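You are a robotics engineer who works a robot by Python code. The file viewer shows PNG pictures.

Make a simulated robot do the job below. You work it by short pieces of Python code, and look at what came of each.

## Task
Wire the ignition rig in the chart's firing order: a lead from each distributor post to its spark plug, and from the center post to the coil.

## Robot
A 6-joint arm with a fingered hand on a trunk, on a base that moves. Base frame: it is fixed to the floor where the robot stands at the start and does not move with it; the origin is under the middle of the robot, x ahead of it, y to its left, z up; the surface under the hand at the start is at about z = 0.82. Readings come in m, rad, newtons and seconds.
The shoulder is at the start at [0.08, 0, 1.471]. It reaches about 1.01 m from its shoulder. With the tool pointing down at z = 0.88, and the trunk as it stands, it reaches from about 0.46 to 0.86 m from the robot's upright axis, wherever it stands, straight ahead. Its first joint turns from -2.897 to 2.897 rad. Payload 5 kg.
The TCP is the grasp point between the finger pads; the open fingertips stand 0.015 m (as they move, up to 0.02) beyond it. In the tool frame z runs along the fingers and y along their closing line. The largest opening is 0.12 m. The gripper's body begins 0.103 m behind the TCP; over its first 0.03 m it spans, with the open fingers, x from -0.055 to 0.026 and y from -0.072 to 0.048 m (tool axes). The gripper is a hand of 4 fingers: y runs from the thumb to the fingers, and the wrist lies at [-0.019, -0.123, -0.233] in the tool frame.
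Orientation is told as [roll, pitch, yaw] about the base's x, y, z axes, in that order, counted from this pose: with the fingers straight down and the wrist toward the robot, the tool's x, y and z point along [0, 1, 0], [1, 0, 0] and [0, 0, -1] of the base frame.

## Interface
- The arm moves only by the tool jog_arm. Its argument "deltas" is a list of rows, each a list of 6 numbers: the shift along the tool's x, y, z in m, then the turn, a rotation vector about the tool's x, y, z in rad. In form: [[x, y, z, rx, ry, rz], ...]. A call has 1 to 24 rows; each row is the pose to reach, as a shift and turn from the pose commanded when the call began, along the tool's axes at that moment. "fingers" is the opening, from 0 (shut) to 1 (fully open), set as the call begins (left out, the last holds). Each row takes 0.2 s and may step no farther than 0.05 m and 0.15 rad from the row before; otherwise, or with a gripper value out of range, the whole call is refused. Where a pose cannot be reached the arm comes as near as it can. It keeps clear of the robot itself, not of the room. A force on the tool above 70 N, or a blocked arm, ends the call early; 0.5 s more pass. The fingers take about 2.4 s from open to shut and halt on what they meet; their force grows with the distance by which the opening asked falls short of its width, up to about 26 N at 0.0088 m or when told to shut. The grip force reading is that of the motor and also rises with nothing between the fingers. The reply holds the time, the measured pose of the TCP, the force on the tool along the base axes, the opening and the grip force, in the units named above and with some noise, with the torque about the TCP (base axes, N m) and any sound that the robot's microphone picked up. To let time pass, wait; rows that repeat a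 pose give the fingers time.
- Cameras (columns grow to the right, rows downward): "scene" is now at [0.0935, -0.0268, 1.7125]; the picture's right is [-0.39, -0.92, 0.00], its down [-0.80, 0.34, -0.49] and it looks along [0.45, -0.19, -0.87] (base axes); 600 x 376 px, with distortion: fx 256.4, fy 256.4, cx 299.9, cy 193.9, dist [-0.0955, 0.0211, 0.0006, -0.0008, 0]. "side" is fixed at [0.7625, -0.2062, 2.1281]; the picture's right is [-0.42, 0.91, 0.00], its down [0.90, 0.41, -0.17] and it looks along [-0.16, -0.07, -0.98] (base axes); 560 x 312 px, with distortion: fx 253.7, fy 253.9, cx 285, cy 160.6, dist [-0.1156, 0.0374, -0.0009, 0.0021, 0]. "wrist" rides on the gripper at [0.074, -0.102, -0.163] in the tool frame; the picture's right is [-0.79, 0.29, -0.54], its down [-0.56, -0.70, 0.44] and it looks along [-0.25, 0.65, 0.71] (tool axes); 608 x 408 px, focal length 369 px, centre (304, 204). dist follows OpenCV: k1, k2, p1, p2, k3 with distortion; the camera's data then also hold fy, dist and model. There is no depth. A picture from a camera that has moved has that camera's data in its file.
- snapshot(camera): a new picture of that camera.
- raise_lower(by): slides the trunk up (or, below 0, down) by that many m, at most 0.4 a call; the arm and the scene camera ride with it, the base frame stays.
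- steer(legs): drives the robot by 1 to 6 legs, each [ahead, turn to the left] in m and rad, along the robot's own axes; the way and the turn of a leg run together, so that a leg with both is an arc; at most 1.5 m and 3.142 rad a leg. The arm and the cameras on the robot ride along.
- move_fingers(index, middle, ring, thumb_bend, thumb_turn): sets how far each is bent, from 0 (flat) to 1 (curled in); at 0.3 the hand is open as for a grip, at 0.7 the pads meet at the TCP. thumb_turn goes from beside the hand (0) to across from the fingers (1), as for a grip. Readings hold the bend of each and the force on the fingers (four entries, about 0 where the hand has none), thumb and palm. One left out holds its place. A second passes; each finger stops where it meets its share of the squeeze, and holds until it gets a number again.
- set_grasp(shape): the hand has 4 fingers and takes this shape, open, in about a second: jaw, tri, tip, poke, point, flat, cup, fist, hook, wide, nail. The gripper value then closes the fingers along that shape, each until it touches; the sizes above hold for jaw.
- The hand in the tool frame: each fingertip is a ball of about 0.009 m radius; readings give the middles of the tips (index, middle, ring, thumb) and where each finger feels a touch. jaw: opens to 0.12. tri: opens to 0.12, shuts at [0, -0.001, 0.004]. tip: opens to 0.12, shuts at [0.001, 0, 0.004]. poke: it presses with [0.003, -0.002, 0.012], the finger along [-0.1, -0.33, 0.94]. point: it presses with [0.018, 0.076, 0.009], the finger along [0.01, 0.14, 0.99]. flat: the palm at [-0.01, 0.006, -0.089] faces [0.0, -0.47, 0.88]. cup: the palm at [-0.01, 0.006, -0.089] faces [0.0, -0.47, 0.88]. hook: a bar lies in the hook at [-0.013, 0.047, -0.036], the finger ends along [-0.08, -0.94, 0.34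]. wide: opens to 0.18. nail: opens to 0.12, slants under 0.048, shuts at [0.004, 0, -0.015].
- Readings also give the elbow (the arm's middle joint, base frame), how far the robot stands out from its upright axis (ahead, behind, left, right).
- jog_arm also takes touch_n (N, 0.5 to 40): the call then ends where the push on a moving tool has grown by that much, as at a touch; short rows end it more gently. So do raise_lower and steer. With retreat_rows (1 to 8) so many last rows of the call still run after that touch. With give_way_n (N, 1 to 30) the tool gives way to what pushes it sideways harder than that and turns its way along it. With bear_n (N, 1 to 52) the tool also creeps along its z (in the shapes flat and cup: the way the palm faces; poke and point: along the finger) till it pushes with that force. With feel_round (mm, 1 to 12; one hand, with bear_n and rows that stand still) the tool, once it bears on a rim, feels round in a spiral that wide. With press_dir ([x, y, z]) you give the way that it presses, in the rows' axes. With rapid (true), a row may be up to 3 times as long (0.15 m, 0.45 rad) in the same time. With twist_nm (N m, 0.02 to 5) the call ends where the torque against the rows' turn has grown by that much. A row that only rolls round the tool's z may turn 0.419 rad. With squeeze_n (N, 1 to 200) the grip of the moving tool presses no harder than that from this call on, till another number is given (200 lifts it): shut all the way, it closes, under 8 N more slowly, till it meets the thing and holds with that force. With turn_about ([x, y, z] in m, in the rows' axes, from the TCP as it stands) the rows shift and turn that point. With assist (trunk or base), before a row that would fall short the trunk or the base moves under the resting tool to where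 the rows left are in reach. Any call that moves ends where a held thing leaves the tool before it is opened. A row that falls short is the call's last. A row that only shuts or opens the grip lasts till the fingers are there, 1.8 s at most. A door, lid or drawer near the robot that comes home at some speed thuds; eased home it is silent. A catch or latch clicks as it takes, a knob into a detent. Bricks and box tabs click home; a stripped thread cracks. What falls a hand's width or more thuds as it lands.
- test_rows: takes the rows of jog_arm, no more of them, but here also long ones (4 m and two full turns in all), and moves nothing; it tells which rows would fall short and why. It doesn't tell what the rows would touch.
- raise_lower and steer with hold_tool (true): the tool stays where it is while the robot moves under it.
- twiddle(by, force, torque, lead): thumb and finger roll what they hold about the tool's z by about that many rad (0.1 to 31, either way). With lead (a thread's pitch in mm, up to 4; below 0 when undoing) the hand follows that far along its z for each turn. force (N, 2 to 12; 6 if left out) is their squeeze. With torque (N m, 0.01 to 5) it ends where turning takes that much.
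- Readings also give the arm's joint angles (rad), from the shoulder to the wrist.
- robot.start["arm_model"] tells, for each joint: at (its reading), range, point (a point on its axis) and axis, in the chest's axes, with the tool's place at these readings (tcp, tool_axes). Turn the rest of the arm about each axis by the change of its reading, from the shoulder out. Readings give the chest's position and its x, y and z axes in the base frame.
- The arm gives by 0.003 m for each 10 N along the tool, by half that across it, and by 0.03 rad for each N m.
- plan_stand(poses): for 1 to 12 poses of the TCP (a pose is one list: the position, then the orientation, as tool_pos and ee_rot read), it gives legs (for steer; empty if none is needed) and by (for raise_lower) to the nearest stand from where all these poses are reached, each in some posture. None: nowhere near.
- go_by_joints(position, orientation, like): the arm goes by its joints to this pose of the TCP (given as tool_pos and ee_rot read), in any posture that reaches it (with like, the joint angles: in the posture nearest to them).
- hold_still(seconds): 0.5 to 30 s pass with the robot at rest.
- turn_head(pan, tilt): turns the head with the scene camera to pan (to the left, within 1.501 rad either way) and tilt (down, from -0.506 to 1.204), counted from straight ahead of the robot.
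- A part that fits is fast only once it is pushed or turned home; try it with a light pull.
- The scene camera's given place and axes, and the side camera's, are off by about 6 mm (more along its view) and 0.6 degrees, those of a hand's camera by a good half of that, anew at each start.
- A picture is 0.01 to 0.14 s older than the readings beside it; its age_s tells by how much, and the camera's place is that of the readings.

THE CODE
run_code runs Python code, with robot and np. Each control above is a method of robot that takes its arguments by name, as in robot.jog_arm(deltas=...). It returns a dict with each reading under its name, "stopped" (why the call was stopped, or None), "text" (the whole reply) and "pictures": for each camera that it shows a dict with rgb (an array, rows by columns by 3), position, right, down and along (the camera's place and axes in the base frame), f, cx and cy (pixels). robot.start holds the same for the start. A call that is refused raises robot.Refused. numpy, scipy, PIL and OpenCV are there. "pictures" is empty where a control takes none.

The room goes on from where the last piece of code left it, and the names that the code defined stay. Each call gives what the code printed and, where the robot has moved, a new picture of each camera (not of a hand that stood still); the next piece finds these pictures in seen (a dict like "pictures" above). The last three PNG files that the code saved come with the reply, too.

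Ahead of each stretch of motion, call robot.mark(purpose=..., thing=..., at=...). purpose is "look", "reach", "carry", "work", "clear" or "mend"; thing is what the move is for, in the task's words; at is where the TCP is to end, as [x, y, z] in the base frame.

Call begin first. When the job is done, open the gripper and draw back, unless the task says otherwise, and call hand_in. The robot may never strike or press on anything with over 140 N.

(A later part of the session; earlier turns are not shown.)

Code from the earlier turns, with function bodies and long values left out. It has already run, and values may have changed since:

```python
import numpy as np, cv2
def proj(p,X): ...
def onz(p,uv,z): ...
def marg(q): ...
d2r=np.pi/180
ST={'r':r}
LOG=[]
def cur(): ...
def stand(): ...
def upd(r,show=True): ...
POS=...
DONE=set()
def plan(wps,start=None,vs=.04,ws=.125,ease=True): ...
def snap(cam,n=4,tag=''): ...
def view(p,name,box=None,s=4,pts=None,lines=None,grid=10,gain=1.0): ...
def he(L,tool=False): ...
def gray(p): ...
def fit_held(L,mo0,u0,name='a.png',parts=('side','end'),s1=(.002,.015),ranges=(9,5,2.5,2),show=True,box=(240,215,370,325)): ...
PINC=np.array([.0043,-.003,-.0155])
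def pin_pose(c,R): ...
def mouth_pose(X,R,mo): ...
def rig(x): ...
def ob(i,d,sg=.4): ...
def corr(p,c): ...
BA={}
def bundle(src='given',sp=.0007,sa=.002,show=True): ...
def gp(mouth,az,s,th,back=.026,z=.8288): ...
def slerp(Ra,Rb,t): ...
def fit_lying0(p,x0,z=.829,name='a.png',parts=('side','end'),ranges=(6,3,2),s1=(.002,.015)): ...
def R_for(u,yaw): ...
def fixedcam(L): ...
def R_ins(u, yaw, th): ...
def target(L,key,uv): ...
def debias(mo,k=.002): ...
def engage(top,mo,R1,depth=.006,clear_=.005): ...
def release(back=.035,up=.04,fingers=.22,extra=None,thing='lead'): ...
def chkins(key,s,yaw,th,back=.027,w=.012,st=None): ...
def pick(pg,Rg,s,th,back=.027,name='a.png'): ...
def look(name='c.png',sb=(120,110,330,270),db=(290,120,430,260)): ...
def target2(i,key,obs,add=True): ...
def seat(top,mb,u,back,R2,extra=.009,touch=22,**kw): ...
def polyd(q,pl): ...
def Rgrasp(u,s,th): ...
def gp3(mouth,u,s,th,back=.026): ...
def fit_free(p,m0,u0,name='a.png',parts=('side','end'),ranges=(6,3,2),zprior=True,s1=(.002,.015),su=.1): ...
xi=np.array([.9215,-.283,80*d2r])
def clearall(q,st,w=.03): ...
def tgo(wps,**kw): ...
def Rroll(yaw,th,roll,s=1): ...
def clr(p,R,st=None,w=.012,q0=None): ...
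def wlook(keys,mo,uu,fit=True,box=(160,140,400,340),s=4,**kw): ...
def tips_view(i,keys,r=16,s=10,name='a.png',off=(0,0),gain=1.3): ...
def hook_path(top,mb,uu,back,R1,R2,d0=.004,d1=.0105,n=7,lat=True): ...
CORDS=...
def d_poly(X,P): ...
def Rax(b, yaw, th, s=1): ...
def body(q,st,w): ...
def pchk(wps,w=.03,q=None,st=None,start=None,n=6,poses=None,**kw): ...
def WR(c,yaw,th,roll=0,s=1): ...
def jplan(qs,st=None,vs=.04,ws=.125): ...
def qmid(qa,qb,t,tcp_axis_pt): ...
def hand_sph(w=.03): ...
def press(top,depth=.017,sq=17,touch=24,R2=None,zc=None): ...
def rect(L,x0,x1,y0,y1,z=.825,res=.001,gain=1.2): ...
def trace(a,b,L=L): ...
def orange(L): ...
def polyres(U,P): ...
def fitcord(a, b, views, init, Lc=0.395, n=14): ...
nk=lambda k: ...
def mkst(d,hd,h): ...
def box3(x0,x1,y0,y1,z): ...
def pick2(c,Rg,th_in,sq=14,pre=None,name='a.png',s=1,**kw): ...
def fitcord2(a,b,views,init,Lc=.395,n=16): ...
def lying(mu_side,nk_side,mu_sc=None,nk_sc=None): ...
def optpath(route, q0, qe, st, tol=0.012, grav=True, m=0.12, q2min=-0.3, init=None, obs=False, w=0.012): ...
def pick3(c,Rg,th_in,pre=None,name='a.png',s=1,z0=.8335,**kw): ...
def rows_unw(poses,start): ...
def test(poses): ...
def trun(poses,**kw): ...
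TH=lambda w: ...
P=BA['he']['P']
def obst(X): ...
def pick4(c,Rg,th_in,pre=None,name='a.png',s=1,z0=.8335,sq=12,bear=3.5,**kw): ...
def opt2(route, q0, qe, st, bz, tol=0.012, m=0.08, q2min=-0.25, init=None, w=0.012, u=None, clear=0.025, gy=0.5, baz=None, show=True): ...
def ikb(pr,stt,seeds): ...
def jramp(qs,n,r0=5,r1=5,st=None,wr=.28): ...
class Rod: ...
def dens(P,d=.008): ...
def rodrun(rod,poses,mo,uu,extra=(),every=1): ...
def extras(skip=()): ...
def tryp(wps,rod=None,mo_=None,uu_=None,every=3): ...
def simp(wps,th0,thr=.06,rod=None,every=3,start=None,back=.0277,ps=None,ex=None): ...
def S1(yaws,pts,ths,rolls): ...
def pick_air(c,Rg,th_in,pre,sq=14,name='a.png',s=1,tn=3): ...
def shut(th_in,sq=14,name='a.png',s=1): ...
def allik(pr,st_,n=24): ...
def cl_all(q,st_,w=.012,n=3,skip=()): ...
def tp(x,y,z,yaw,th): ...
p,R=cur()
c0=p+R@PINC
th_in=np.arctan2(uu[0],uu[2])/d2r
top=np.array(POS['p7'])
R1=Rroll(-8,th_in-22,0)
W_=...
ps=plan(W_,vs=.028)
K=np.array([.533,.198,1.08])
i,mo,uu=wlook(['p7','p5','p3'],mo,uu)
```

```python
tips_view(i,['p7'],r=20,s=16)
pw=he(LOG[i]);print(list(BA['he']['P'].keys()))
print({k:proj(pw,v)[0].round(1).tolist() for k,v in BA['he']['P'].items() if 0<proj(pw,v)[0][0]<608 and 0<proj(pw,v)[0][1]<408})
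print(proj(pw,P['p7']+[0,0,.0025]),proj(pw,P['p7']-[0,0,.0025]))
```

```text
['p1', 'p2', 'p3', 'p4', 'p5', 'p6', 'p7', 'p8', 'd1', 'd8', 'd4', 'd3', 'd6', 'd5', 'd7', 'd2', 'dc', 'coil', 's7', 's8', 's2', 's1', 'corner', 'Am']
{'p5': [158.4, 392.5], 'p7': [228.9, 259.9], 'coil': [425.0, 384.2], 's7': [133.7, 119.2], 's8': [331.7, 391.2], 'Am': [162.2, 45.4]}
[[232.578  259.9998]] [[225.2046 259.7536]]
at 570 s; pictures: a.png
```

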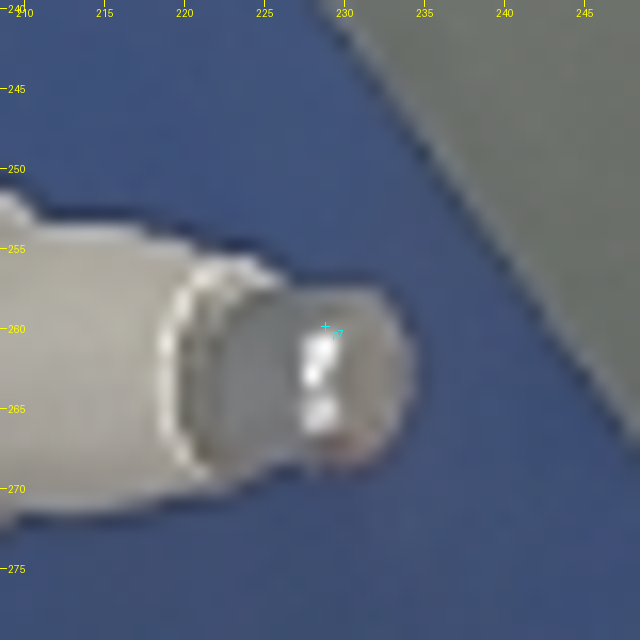

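```python
top=target2(i,'p7',{'p7':(227.8,262.9),'s7':(133.6,122.6)});print(top)
p,R=cur();mb=debias(mo,.0012);th_in=np.arctan2(uu[0],uu[2])/d2r
R1=R;R2=Rroll(-7,th_in-2,-1.5)
A,B=hook_path(top,mb,uu,.0276,R1,R2,n=5)
ps=plan([A[0]],vs=.004,ws=.06,ease=False)+A[1:]+B
pchk(None,poses=ps,w=.012)
robot.mark(purpose='work',thing='lead 7 boot onto spark plug 7',at=ps[-1][0].tolist())
r=trun(ps,touch_n=8)
i,mo2,uu2=wlook(['p7'],mo,uu)
```

```text
pnp res 0.1 shift [-0.0011 -0.0014 -0.0012]
[0.6077 0.2147 0.9064]
tilt 28 az -94
rows 12 bad [] marg 0.28 jump 0.21 q2min 0.48 [('cA', (-4, 19, 3)), ('p5', (1, 4, 4)), ('cH', (1, 4, 3)), ('p7', (7, 24, 11)), ('railL', (47, 24, 11)), ('p3', (70, 4, 3))] qend [-1.45  0.76  0.59 -1.11 -1.72  0.6 ]
t 572.9 stop None p [0.6101, 0.2019, 0.9208] e [-1.067, 0.02, -0.129] F [2.5, -2.0, 3.0] w 0.0098 g 15.1 q [-1.449, 0.777, 0.0, 0.567, -1.105, -1.721, 0.623] h 1.4299
   | touch: [[0.0041, 0.0073, -0.0147], -, -, [0.003, -0.0095, -0.0157]]
   | joints allow a turn about the tool's z of: [0.0, -1.571]
held mouth [ 0.0259 -0.0028  0.0008] u [ 0.8677 -0.0579  0.4938] th 60.4 uy -3.3 back 0.0276 off [-0.0018  0.0005  0.0033] (25, 25, 0.09)
{'p7': (274.8, 265.4)}
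at 573 s; pictures: scene, wrist, side, b.png, a.png
```

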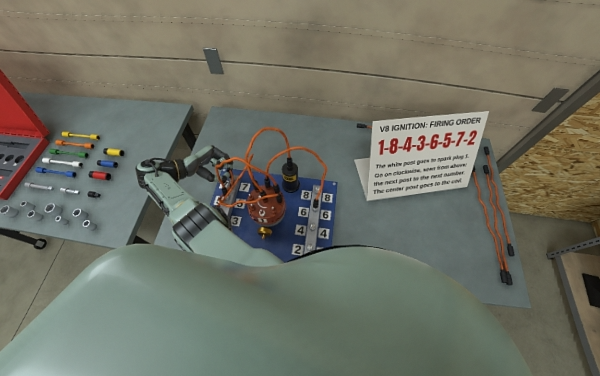

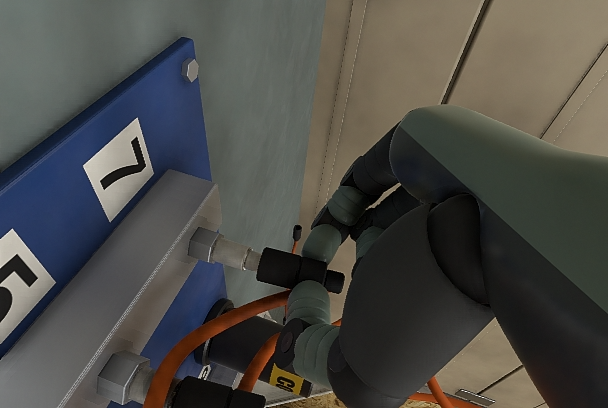

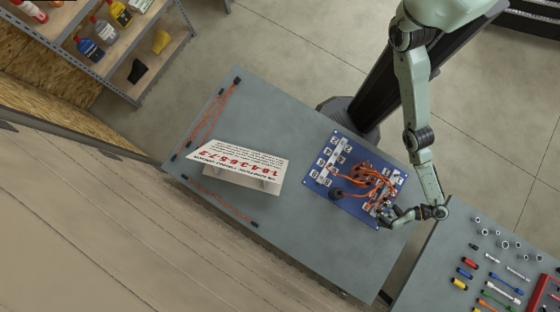

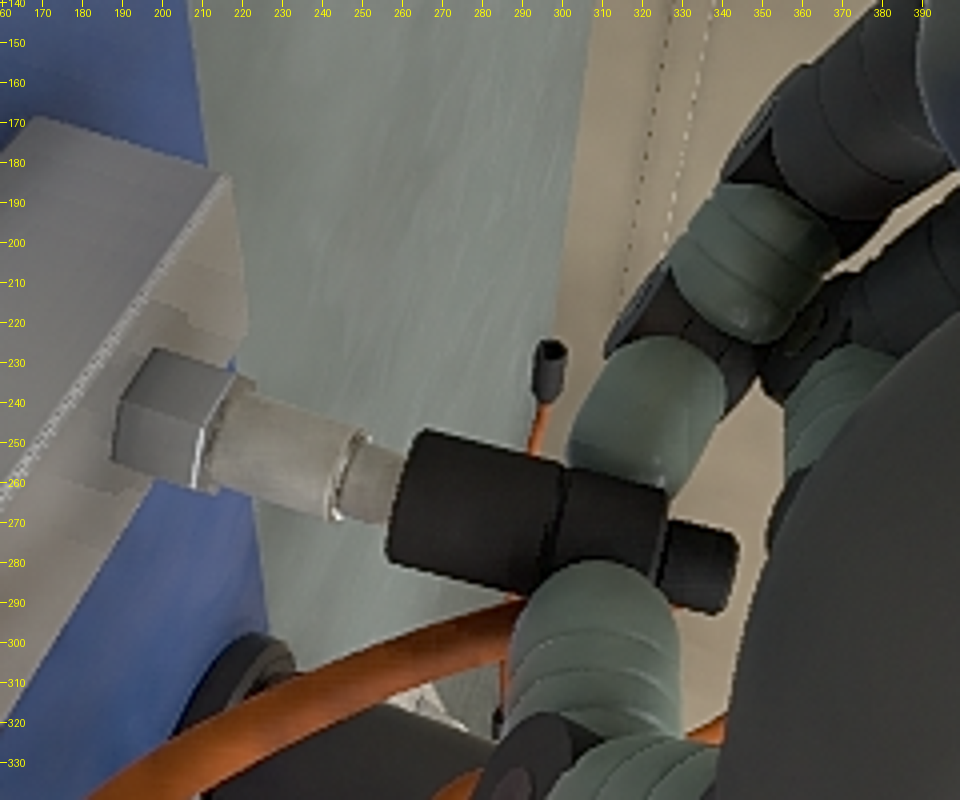

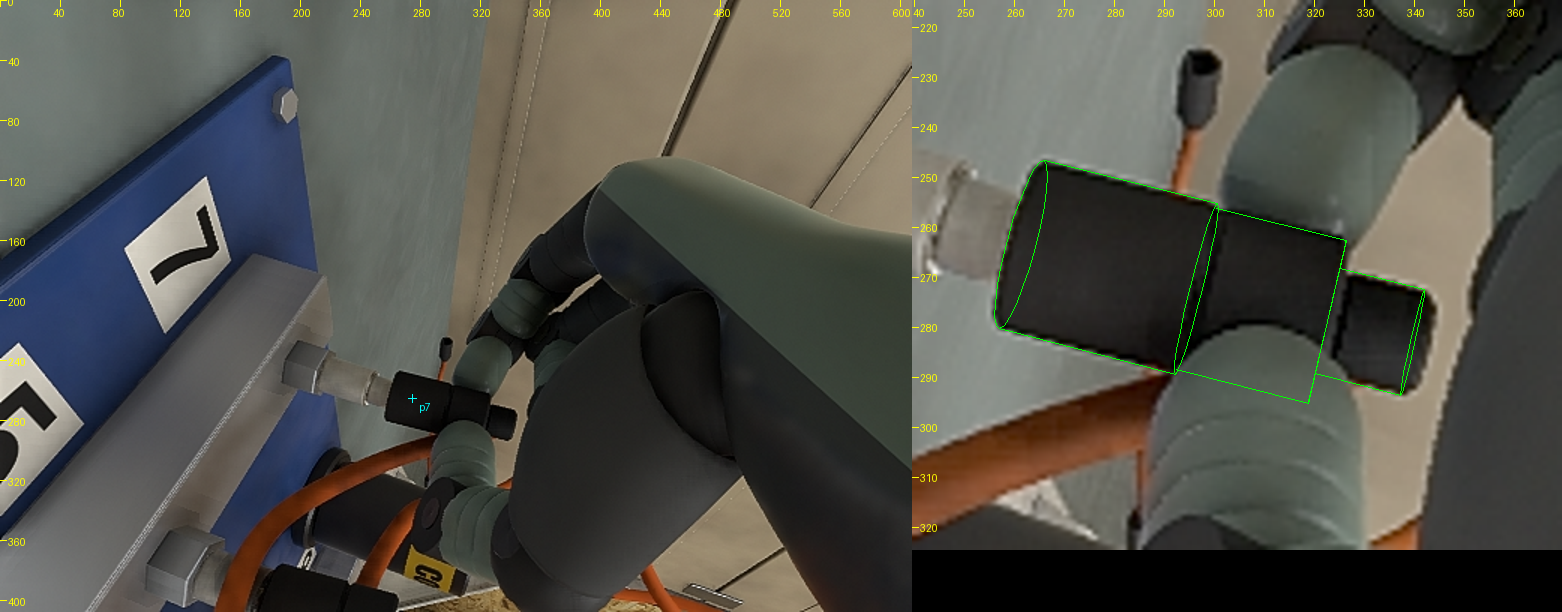

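```python
r=press(top,depth=.015,R2=Rroll(-5,60,-1.5))
i=snap('wrist',2);view(LOG[i]['p'],'a.png',(160,170,400,370),4,grid=20,gain=1.4)
```

```text
pinch-top [0.0029 0.0032 0.0188]
rows 7 bad [] marg 0.29 jump 0.09 q2min 0.7 [('p7', (0, 24, 6)), ('p5', (6, 21, 6)), ('cA', (7, 3, 2))] qend [-1.45  0.72  0.65 -1.1  -1.69  0.59]
t 574.6 stop None p [0.6094, 0.2021, 0.9112] e [-1.037, 0.017, -0.085] F [3.8, -1.1, 15.6] w 0.0091 g 16.7 q [-1.45, 0.717, 0.0, 0.663, -1.105, -1.688, 0.595] h 1.4318
   | touch: [[0.0039, 0.0082, -0.0145], -, -, [0.0004, -0.0085, -0.0153]]
   | joints allow a turn about the tool's z of: [0.175, -1.571]
   | heard: snap
at 575 s; pictures: scene, wrist, side, a.png
```

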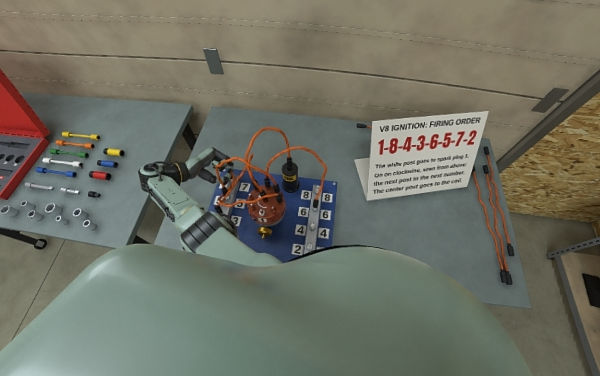

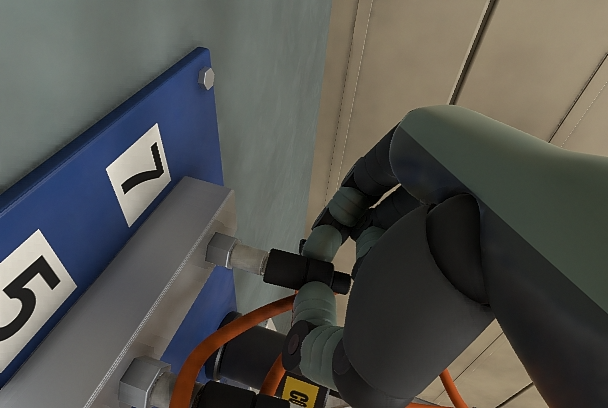

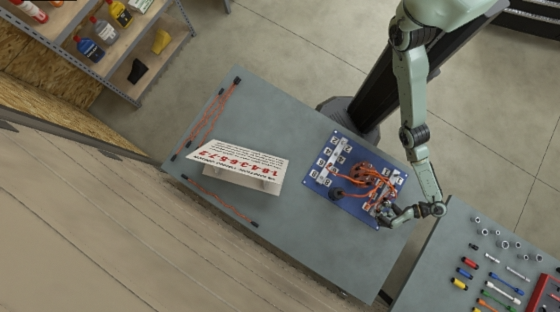

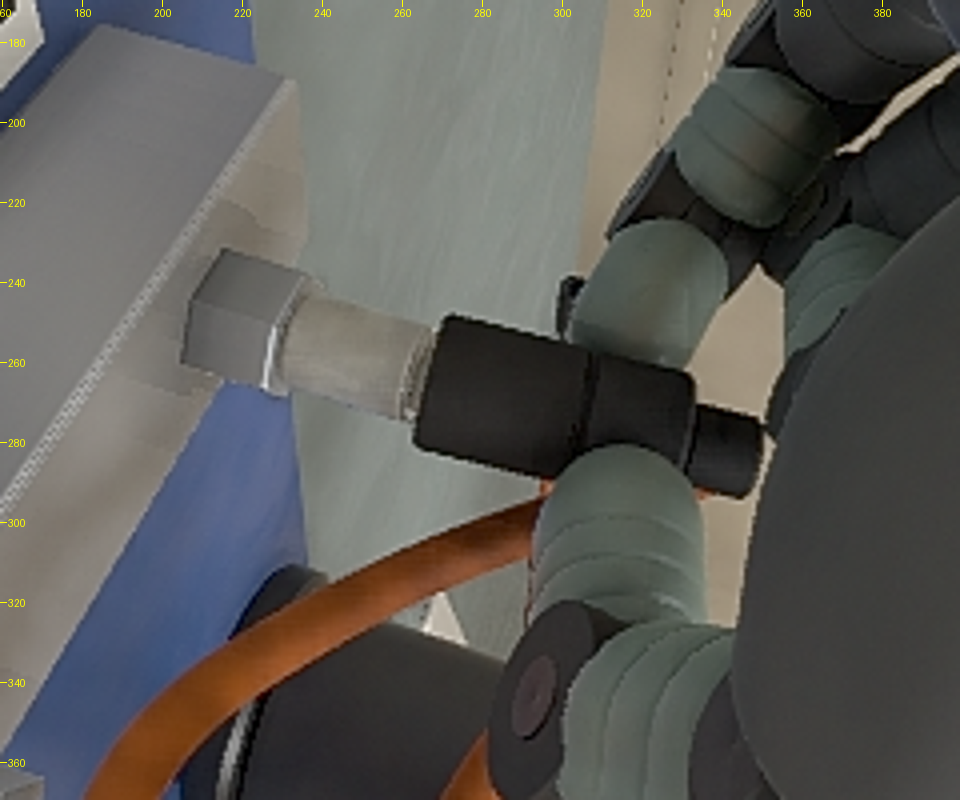

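```python
DONE.add('p7')
p,R=cur();c0=p+R@PINC;hb=np.array([np.cos(85*d2r),np.sin(85*d2r),0]);st=stand()
out=[pin_pose(c0+[0,0,.003],R),pin_pose(c0+[0,0,.004],R),pin_pose(c0+hb*.008+[0,0,.008],Rroll(-4,58,-1)),pin_pose(c0+hb*.022+[0,0,.018],Rroll(-2,54,0)),pin_pose(c0+hb*.04+[0,0,.036],Rroll(0,48,0))]
qo=pchk(None,poses=out,w=.026,n=4)
print(xi,[k for k in obst(np.zeros((1,3)))])
ui=np.array([np.cos(80*d2r),np.sin(80*d2r),0]);ci=xi-ui*.026
for d in (.22,.24,.26,.28):
  for h in (1.43,1.47,1.51,1.55):
    st_=mkst(d,-34.5,h);row=[]
    for th in (20,33,45):
        q=ikb(WR(np.r_[ci[:2],.829],-10,th,3),st_,[[-.6,.8,.8,-.8,-.8,.5],[-.6,.8,.8,0,-.5,0]])
        if q is not None and q[2]>.3: row.append((th,round(q[2],2),round(marg(q),2),cl_all(q,st_,.034,2,skip=('table',))))
    print(d,h,row)
print(ST['r'].get('text')[-600:])
```

```text
rows 5 bad [] marg 0.31 jump 0.15 q2min 0.64 [('p7', (1, 6, 1)), ('p5', (4, 3, 1)), ('cA', (8, 3, 1)), ('cH', (8, 21, 0))] qend [-1.47  0.64  1.01 -1.01 -1.67  0.47]
[ 0.9215 -0.283   1.3963] ['table', 'board', 'railL', 'railR', 'p1', 'p3', 'p5', 'p7', 'p2', 'p4', 'p6', 'p8', 'coil', 'dc', 'd1', 'd8', 'd4', 'd3', 'd6', 'd5', 'd7', 'd2', 'cap', 'coilb', 'chart', 'chartback', 'door', 'cA', 'cB', 'cC', 'cH', 'brass']
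0.22 1.43 [(20, np.float64(1.09), np.float64(1.05), [('chart', (-9, 29)), ('door', (11, 1))]), (33, np.float64(0.99), np.float64(0.96), [('door', (11, 1)), ('chart', (27, 30))]), (45, np.float64(0.82), np.float64(0.79), [('door', (10, 1)), ('cC', (17, 33))])]
0.22 1.47 [(20, np.float64(0.92), np.float64(0.89), [('chart', (-12, 29)), ('door', (11, 1))]), (33, np.float64(0.79), np.float64(0.76), [('door', (11, 1)), ('chart', (26, 29))]), (45, np.float64(0.53), np.float64(0.5), [('door', (10, 1)), ('cC', (32, 33))])]
0.22 1.51 [(20, np.float64(0.69), np.float64(0.65), [('chart', (-14, 29)), ('door', (11, 1))]), (33, np.float64(0.46), np.float64(0.43), [('door', (11, 1)), ('chart', (23, 29))])]
0.22 1.55 []
0.24 1.43 [(20, np.float64(1.17), np.float64(1.1), [('chart', (-10, 29)), ('door', (11, 1))]), (33, np.float64(1.08), np.float64(1.05), [('door', (11, 1)), ('chart', (25, 30))]), (45, np.float64(0.93), np.float64(0.89), [('door', (10, 1)), ('cC', (21, 33))])]
0.24 1.47 [(20, np.float64(1.02), np.float64(0.98), [('chart', (-13, 29)), ('door', (11, 1))]), (33, np.float64(0.9), np.float64(0.87), [('door', (11, 1)), ('chart', (24, 30))]), (45, np.float64(0.7), np.float64(0.66), [('door', (10, 1)), ('cC', (29, 33))])]
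0.24 1.51 [(20, np.float64(0.82), np.float64(0.79), [('chart', (-15, 29)), ('door', (11, 1))]), (33, np.float64(0.65), np.float64(0.62), [('door', (11, 1)), ('chart', (22, 29))])]
0.24 1.55 [(20, np.float64(0.49), np.float64(0.46), [('chart', (-18, 29)), ('door', (11, 1))])]
0.26 1.43 [(20, np.float64(1.25), np.float64(1.06), [('chart', (-12, 29)), ('door', (11, 1))]), (33, np.float64(1.16), np.float64(1.04), [('door', (11, 1)), ('chart', (22, 30))]), (45, np.float64(1.02), np.float64(0.98), [('door', (10, 1)), ('cC', (27, 33))])]
0.26 1.47 [(20, np.float64(1.11), np.float64(1.07), [('chart', (-15, 29)), ('door', (11, 1))]), (33, np.float64(1.0), np.float64(0.96), [('door', (11, 1)), ('chart', (21, 30))]), (45, np.float64(0.81), np.float64(0.78), [('door', (10, 1)), ('cC', (29, 33))])]
0.26 1.51 [(20, np.float64(0.93), np.float64(0.89), [('chart', (-17, 29)), ('door', (11, 1))]), (33, np.float64(0.78), np.float64(0.75), [('door', (11, 1)), ('chart', (20, 29))]), (45, np.float64(0.48), np.float64(0.44), [('door', (10, 1)), ('chart', (47, 30))])]
0.26 1.55 [(20, np.float64(0.67), np.float64(0.64), [('chart', (-19, 29)), ('door', (11, 1))]), (33, np.float64(0.38), np.float64(0.34), [('door', (11, 1)), ('chart', (18, 29))])]
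0.28 1.43 [(20, np.float64(1.32), np.float64(1.03), [('chart', (-13, 29)), ('door', (11, 1))]), (33, np.float64(1.23), np.float64(1.0), [('door', (11, 1)), ('chart', (19, 30))]), (45, np.float64(1.09), np.float64(0.96), [('door', (10, 1)), ('cC', (33, 33))])]
0.28 1.47 [(20, np.float64(1.19), np.float64(1.15), [('chart', (-17, 29)), ('door', (11, 1))]), (33, np.float64(1.08), np.float64(1.04), [('door', (11, 1)), ('chart', (18, 30))]), (45, np.float64(0.91), np.float64(0.87), [('door', (10, 1)), ('cC', (31, 33))])]
0.28 1.51 [(20, np.float64(1.02), np.float64(0.98), [('chart', (-19, 29)), ('door', (11, 1))]), (33, np.float64(0.89), np.float64(0.85), [('door', (11, 1)), ('chart', (17, 30))]), (45, np.float64(0.64), np.float64(0.61), [('door', (10, 1)), ('chart', (44, 30))])]
0.28 1.55 [(20, np.float64(0.8), np.float64(0.76), [('chart', (-20, 29)), ('door', (11, 1))]), (33, np.float64(0.6), np.float64(0.56), [('door', (11, 1)), ('chart', (16, 30))])]
, -0.0689], [-0.0335, -0.0055, -0.0784], [-0.0013, -0.0152, -0.0175]]
touch: [[0.0039, 0.0082, -0.0145], -, -, [0.0004, -0.0085, -0.0153]]
joint angles: [-1.45, 0.717, 0.0, 0.663, -1.105, -1.688, 0.595]
elbow: [0.2889, 0.1579, 1.1465]
joints allow a turn about the tool's z of: [0.175, -1.571]
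trunk travel left (down, up): [-0.71, 0.13]
robot x, y, heading: [0.0284, -0.0193, -0.605]
stands out: [0.395, 0.296, 0.671, 0.338]
chest position: [0.0264, -0.0197, 1.4318]
chest axes: [[0.8241, -0.5665, 0.0008], [0.5665, 0.8241, 0.0011], [-0.0013, -0.0004, 1.0]]
head pan, tilt: [0.62, 1.079]
heard: snap
at 575 s; pictures: none, as the robot has not moved
```

```python
ps=out+plan([WR([.625,.29,1.01],2,42),WR([.65,.30,1.07],3,36)],start=out[-1],vs=.03)
pchk(None,poses=ps,w=.026,n=4)
robot.mark(purpose='clear',thing='lead 7 boot on spark plug 7',at=ps[-1][0].tolist())
r=trun(out,fingers=.21,touch_n=6)
i=snap('wrist',2);view(LOG[i]['p'],'a.png',(100,140,420,408),3,grid=20,gain=1.4)
```

```text
rows 11 bad [] marg 0.28 jump 0.15 q2min 0.64 [('p7', (1, 6, 1)), ('p5', (4, 3, 1)), ('cA', (8, 3, 1)), ('cH', (8, 21, 0))] qend [-1.43  0.76  1.21 -0.87 -1.73  0.3 ]
t 577.5 stop None p [0.613, 0.241, 0.9363] e [-0.842, 0.009, 0.006] F [-0.5, 0.3, -0.8] w 0.0257 g 0.1 q [-1.47, 0.625, 0.0, 1.012, -1.007, -1.669, 0.469] h 1.4306
   | joints allow a turn about the tool's z of: [0.524, -1.745]
at 578 s; pictures: scene, wrist, side, a.png
```

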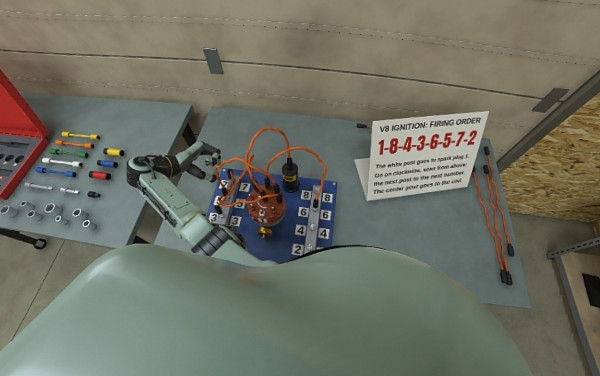

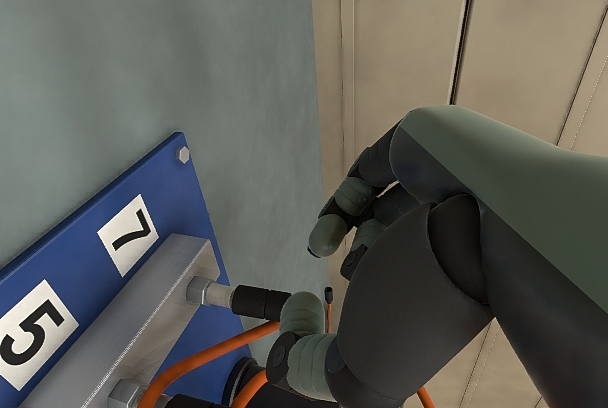

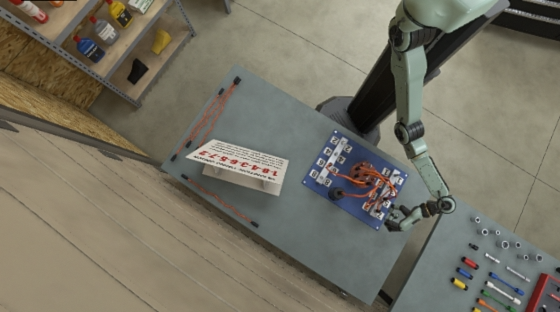

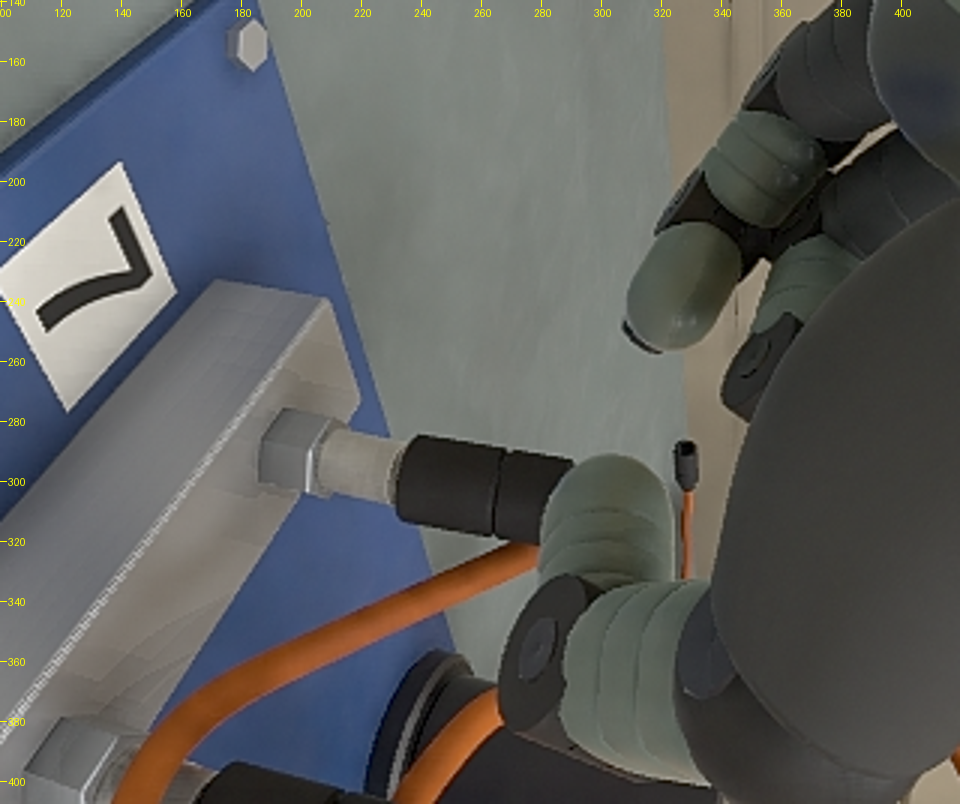

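```python
print(LOG[-1].keys())
sts=set()
for L in LOG:
    s_=L.get('st') or L.get('stand')
    if s_ is not None: sts.add(tuple(np.round(s_[:3],2).tolist()))
print(sorted(sts))
i2=snap('side',2);D=fixedcam(LOG[i2]);st=stand()
f=np.array([np.cos(st[2]),np.sin(st[2]),0]);l=np.array([-f[1],f[0],0]);o=np.array([st[0],st[1],0])
pts={}
for z in (0,.3,.8,1.2):
    pts['z%.1f'%z]=proj(D,o+[0,0,z])[0]
lines=[proj(D,np.array([o+f*a+l*b+[0,0,.8] for a,b in [(0,.1),(0,-.1),(-.2,-.1),(-.2,.1),(0,.1)]]))]
view(LOG[i2]['p'],'a.png',(300,0,520,170),6,grid=20,gain=2.0,pts=pts,lines=lines)
```

```text
dict_keys(['cam', 'p', 'tp', 'tR', 't', 'tag', 'tips', 'head', 'chest'])
[]
at 578 s; pictures: a.png
```

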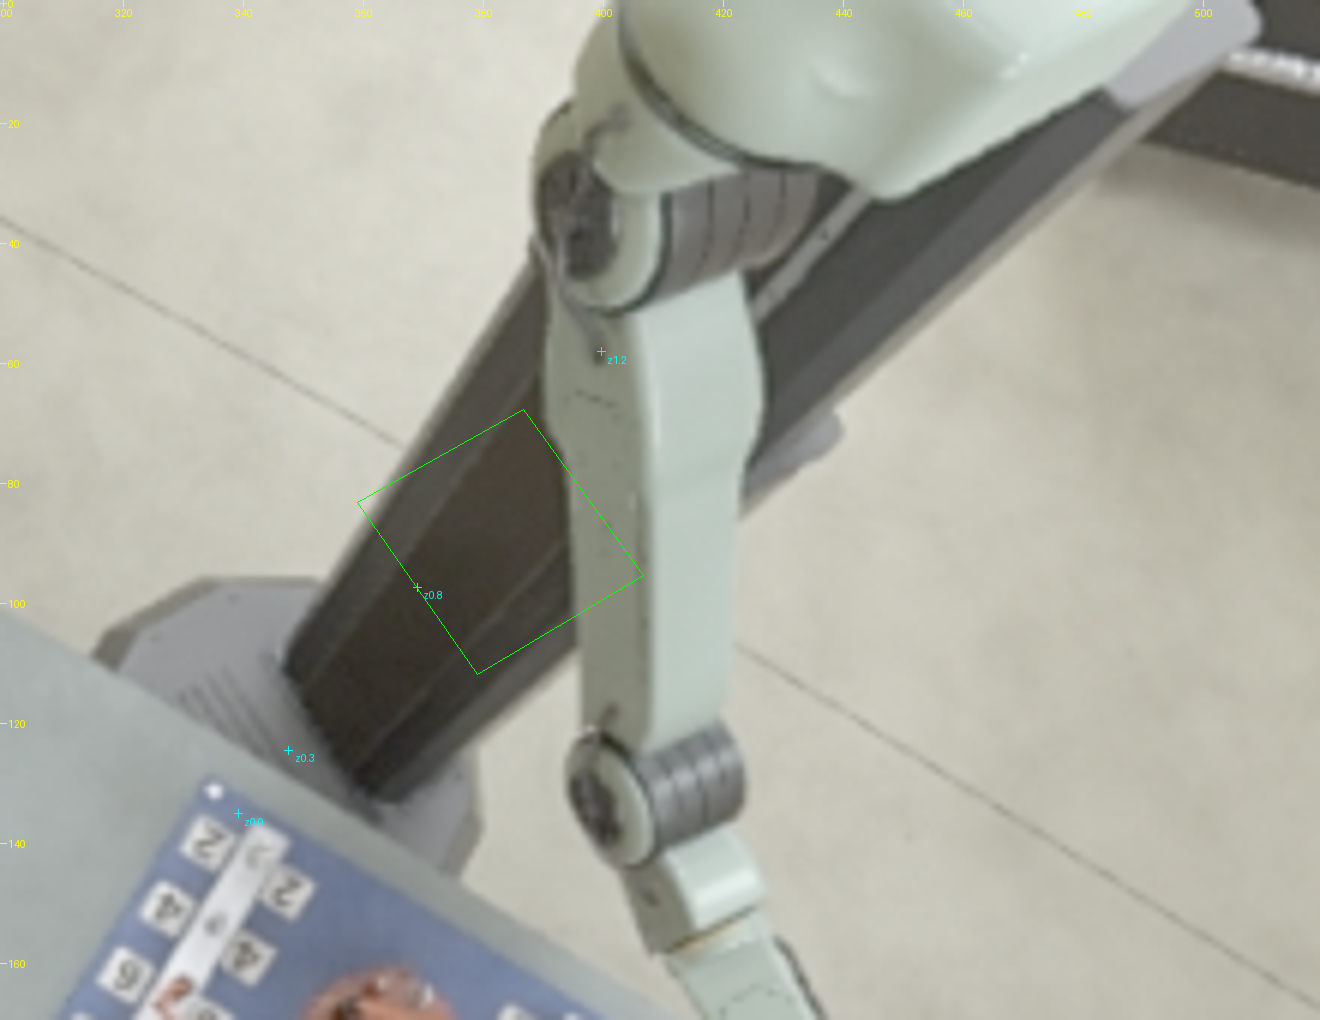

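```python
for z in (.25,.3,.35):
    print(z,[((onz(D,uv,z)-o)@f).round(3) for uv in [(347,112),(361,132.5),(366,132)]],[((onz(D,uv,z)-o)@l).round(3) for uv in [(347,112),(361,132.5),(366,132)]])
cs=set()
for L in LOG:
    c=L.get('chest')
    if c is not None:
        c=np.array(c[0] if np.ndim(c[0]) else c,float).ravel();cs.add(tuple(np.round(c[:2],2).tolist()))
print(sorted(cs))
```

```text
0.25 [np.float64(-0.072), np.float64(-0.074), np.float64(-0.111)] [np.float64(-0.095), np.float64(0.099), np.float64(0.116)]
0.3 [np.float64(-0.051), np.float64(-0.053), np.float64(-0.089)] [np.float64(-0.086), np.float64(0.104), np.float64(0.12)]
0.35 [np.float64(-0.031), np.float64(-0.033), np.float64(-0.067)] [np.float64(-0.076), np.float64(0.108), np.float64(0.124)]
[(-0.0, -0.0), (0.03, -0.02), (0.21, -0.14)]
at 578 s; pictures: none, as the robot has not moved
```

```python
st=stand();HI_=1.50;stA=(st[0],st[1],st[2],HI_);LEG=.211
fw=np.array([np.cos(st[2]),np.sin(st[2]),0]);stB=(st[0]+LEG*fw[0],st[1]+LEG*fw[1],st[2],HI_)
p,R=cur();dz=HI_-st[3]
CORDS['D']=np.array([nk('d7'),(.47,.07,1.0),(.475,.13,.98),(.478,.2,.95),(.49,.245,.92),(.54,.245,.89),(.58,.22,.90),nk('p7')])
cT=np.array([.895,-.16,1.13])
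W_=[WR([.63,.28,1.07],0,42),WR([.69,.23,1.15],-2,36),WR([.735,.10,1.17],-4,34),WR(cT-fw*LEG,-7,34)]
ps1=plan(W_,start=(p+[0,0,dz],R));q1=pchk(None,poses=ps1,st=stA,w=.028)
for t in (.25,.5,.75,1): print(t,cl_all(q1,(st[0]+t*LEG*fw[0],st[1]+t*LEG*fw[1],st[2],HI_),.03))
RI=Rroll(-10,37,3);preI=pin_pose(np.r_[ci[:2],.875]+[-.004,.012,0],RI)
ps2=plan([WR([.905,-.22,.98],-9,36,2),preI],start=(ps1[-1][0]+fw*LEG,ps1[-1][1]));q2=pchk(None,poses=ps2+[pin_pose(np.r_[ci[:2],.829],RI)],q=q1,st=stB,w=.03)
```

```text
rows 13 bad [] marg 0.27 jump 0.07 q2min 0.52 [('cH', (52, 3, 0)), ('cB', (57, 21, 11)), ('p7', (77, 25, 0)), ('p5', (82, 3, 0)), ('cC', (91, 21, 12)), ('cD', (105, 24, 0))] qend [-0.86  0.52  1.65 -0.69 -1.62 -0.06]
0.25 [('cC', (72, 32)), ('cH', (73, 33)), ('cB', (74, 30))]
0.5 [('cC', (47, 33)), ('cB', (73, 31)), ('cH', (94, 33))]
0.75 [('cC', (37, 33)), ('cB', (78, 32)), ('door', (100, 1))]
1 [('cC', (50, 34)), ('door', (52, 1)), ('cB', (93, 33))]
rows 10 bad [] marg 0.44 jump 0.29 q2min 0.4 [('table', (-1, 24, 9)), ('door', (11, 1, 9)), ('cC', (17, 33, 4)), ('chart', (31, 30, 9)), ('chartback', (87, 15, 9)), ('cB', (87, 31, 2))] qend [-0.62  0.52  0.69 -1.   -0.78  0.57]
at 578 s; pictures: none, as the robot has not moved
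```

```python
robot.mark(purpose='reach',thing='lead behind the chart',at=pin_pose(np.r_[ci[:2],.83],RI)[0].tolist())
r=upd(robot.raise_lower(by=dz))
ps1=plan(W_);r=trun(ps1,fingers=.27)
i1,i2=look('c.png',sb=(170,110,370,280),db=(300,120,440,240))
r=upd(robot.steer(legs=[[LEG,0]]));print(stand())
```

```text
t 578.9 stop None p [0.6134, 0.2414, 1.0045] e [-0.842, 0.009, 0.004] F [0.1, 0.4, -0.1] w 0.0257 g 0.1 q [-1.468, 0.63, 0.0, 1.002, -1.007, -1.667, 0.475] h 1.4995
t 582.0 stop None p [0.7205, -0.054, 1.1195] e [-0.598, 0.0, -0.125] F [1.0, 1.2, 0.7] w 0.0323 g 0.1 q [-0.866, 0.517, 0.0, 1.653, -0.702, -1.623, -0.058] h 1.4996
   | joints allow a turn about the tool's z of: [1.396, -1.396]
t 584.1 stop None p [0.8917, -0.1722, 1.121] e [-0.6, 0.001, -0.125] F [0.3, -1.7, -0.4] w 0.0323 g 0.0 q [-0.866, 0.517, 0.0, 1.651, -0.702, -1.623, -0.058] h 1.499
(0.2001, -0.1373, np.float64(-0.6019268076090161), 1.499)
at 584 s; pictures: scene, wrist, side, c.png
```

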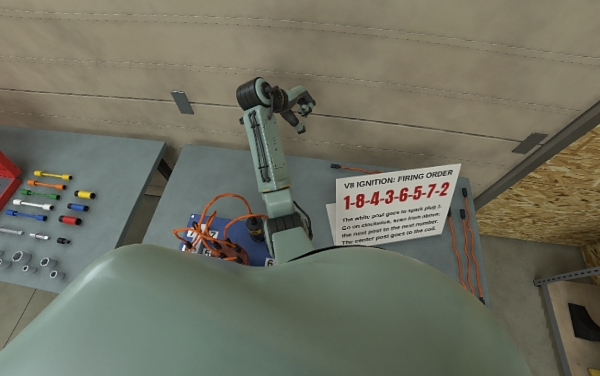

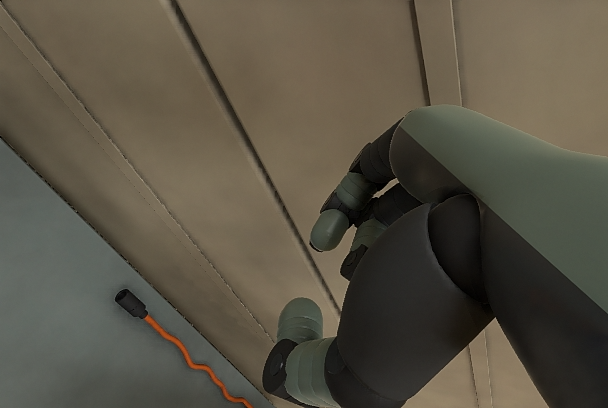

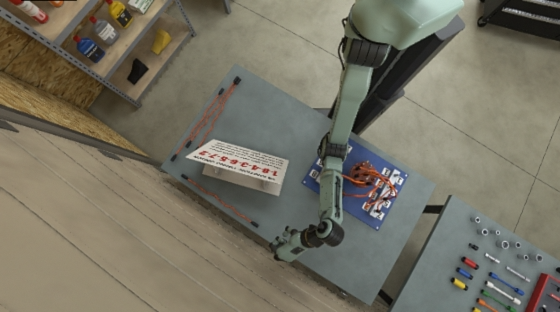

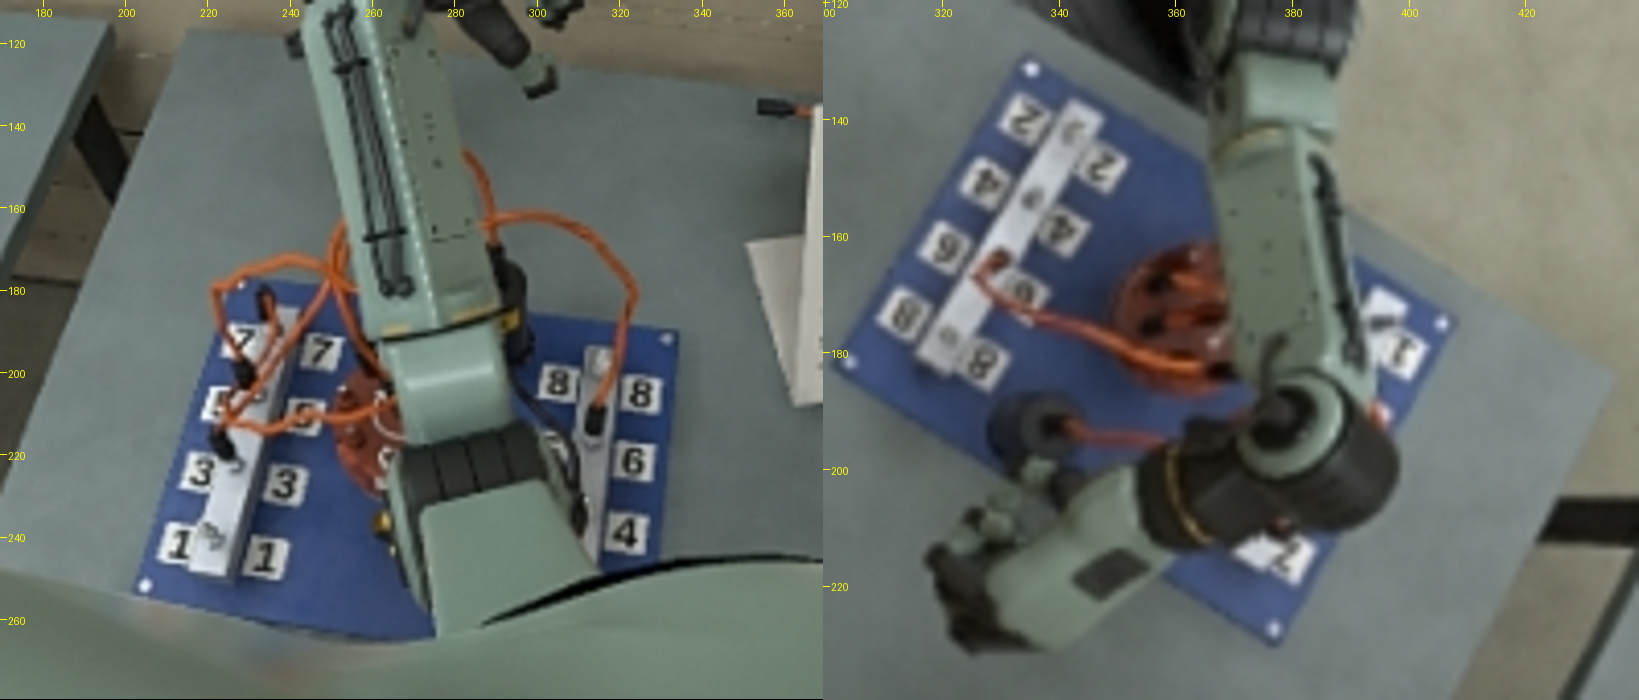

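```python
i=snap('wrist',2);pw=he(LOG[i])
M=onz(pw,(121.5,295.5),.8285);M2=onz(pw,(146,315),.8285);u_=(M-M2)/np.linalg.norm(M-M2);print(M,np.arctan2(u_[1],u_[0])/d2r,np.linalg.norm(M-M2))
m_,u_=fit_free(pw,M,u_,'b.png');az=np.arctan2(u_[1],u_[0])/d2r
print('far edge',onz(pw,(0,140),.82),onz(pw,(140,279),.82),onz(pw,(250,385),.82))
print([ (x,float(obst(np.array([[x,-.3,.87]]))['door'][0])) for x in (.95,)])
ci=m_-u_*.026;RI=Rroll(az-90,37,3);preI=pin_pose(np.r_[ci[:2],.868]+[-.003,.008,0],RI)
ps2=plan([WR([.905,-.22,.98],-9,36,2),preI]);q2=pchk(None,poses=ps2+[pin_pose(np.r_[ci[:2],.829],RI)],w=.03)
```

```text
[ 0.9202 -0.2864  0.8285] 84.7261239547419 0.04540326441022591
mouth [ 0.9202 -0.2855  0.8294] az 84.1 pitch -1.6 (25, 25, 0.09)
far edge [ 0.9805 -0.0967  0.82  ] [ 0.9506 -0.3043  0.82  ] [ 0.9093 -0.6193  0.82  ]
[(0.95, 0.04860315160124637)]
rows 10 bad [] marg 0.43 jump 0.23 q2min 0.4 [('table', (-1, 24, 9)), ('door', (12, 1, 9)), ('cC', (17, 33, 4)), ('chart', (24, 29, 9)), ('chartback', (76, 15, 9)), ('cB', (86, 31, 2))] qend [-0.59  0.49  0.75 -0.95 -0.72  0.47]
at 584 s; pictures: b.png
```

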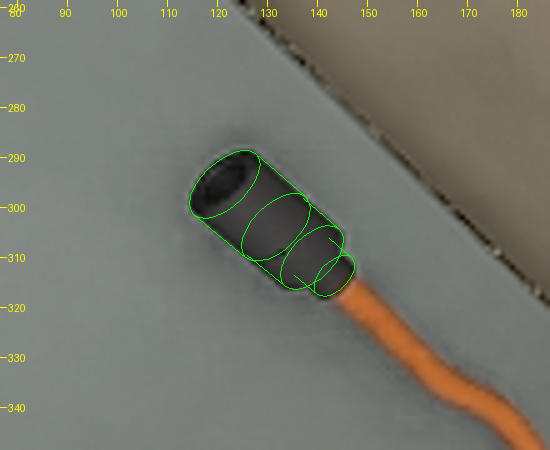

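```python
RI=Rroll(-8,37,3);preI=pin_pose(np.r_[ci[:2],.860]+[-.003,.004,0],RI)
ps2=plan([WR([.905,-.22,.98],-8,36,2),preI]);q2=pchk(None,poses=ps2+[pin_pose(np.r_[ci[:2],.829],RI)],w=.029)
r=trun(ps2,fingers=.24)
i=snap('wrist',2);pw=he(LOG[i]);m_,u_=fit_free(pw,m_,u_,'b.png');print(r['fingertips'])
```

```text
rows 11 bad [] marg 0.43 jump 0.2 q2min 0.4 [('table', (-1, 24, 10)), ('door', (11, 1, 10)), ('cC', (17, 33, 4)), ('chart', (27, 30, 10)), ('chartback', (81, 15, 10)), ('cB', (87, 31, 2))] qend [-0.6   0.51  0.71 -0.98 -0.75  0.52]
t 586.5 stop None p [0.9144, -0.3193, 0.849] e [-0.646, -0.055, -0.143] F [-0.1, -0.7, -0.6] w 0.0282 g 0.0 q [-0.611, 0.45, 0.0, 0.908, -0.878, -0.836, 0.382] h 1.4992
   | joints allow a turn about the tool's z of: [0.524, -1.222]
mouth [ 0.9197 -0.2827  0.8282] az 82.0 pitch -0.9 (25, 25, 0.2)
[[0.004, 0.0238, -0.0146], [-0.0126, -0.0039, -0.0558], [-0.0324, -0.0078, -0.0658], [0.003, -0.0245, -0.0155]]
at 586 s; pictures: scene, wrist, side, b.png
```

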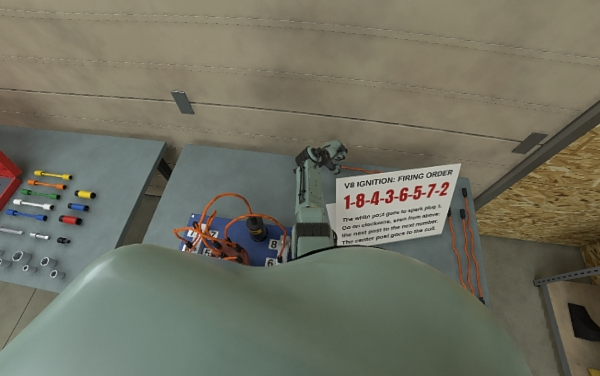

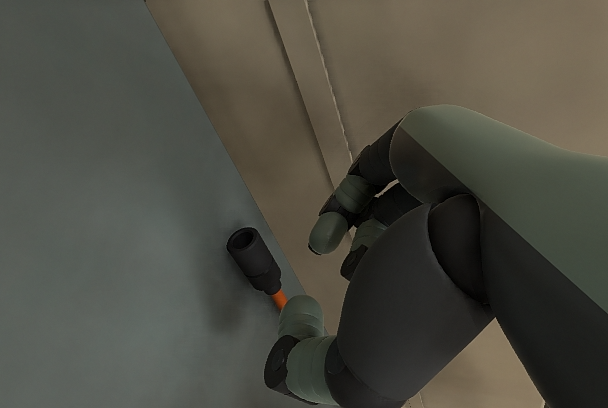

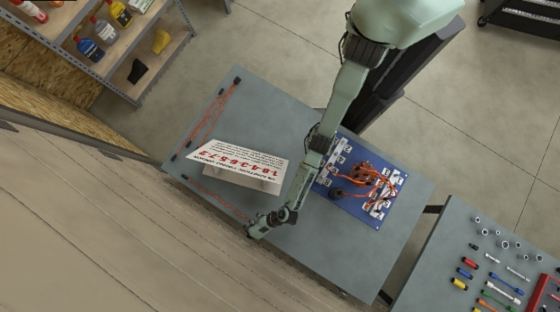

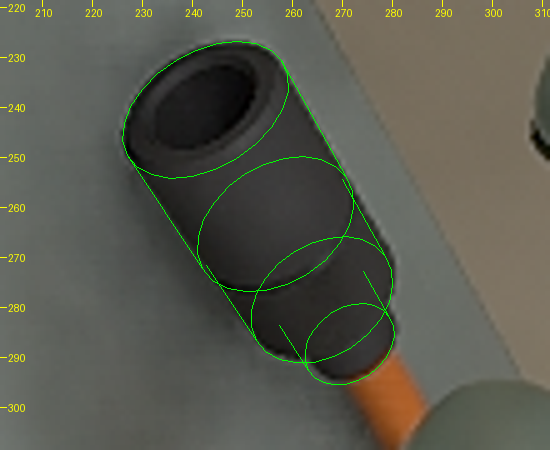

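```python
ci=m_-u_*.026;RI=Rroll(-8,37,2)
mo,uu=pick4(ci+[-.001,0,0],RI,127,sq=14)
```

```text
touch True [[0.9409, -0.3129, 0.8325], [0.8924, -0.3066, 0.8325]] F [0.5, -0.2, 0.6] [None, None, None, [0.0101, -0.0179, -0.0077]]
t 591.2 stop None p [0.9176, -0.3216, 0.8184] e [-0.646, -0.043, -0.135] F [0.4, -0.5, 3.2] w 0.0113 g 14.3 q [-0.606, 0.508, 0.0, 0.719, -0.969, -0.754, 0.506] h 1.4991
   | mean force: [-0.19, -0.45, 3.72]
   | touch: [[0.0052, 0.0072, -0.0142], -, -, [0.003, -0.0096, -0.0172]]
   | joints allow a turn about the tool's z of: [0.175, -1.047]
held mouth [ 0.0264 -0.002  -0.0295] u [ 0.8122 -0.0091 -0.5833] th 125.7 uy -0.5 back 0.0261 off [0.0012 0.0002 0.0017] (25, 25, 0.08)
at 591 s; pictures: scene, wrist, side, a.png
```

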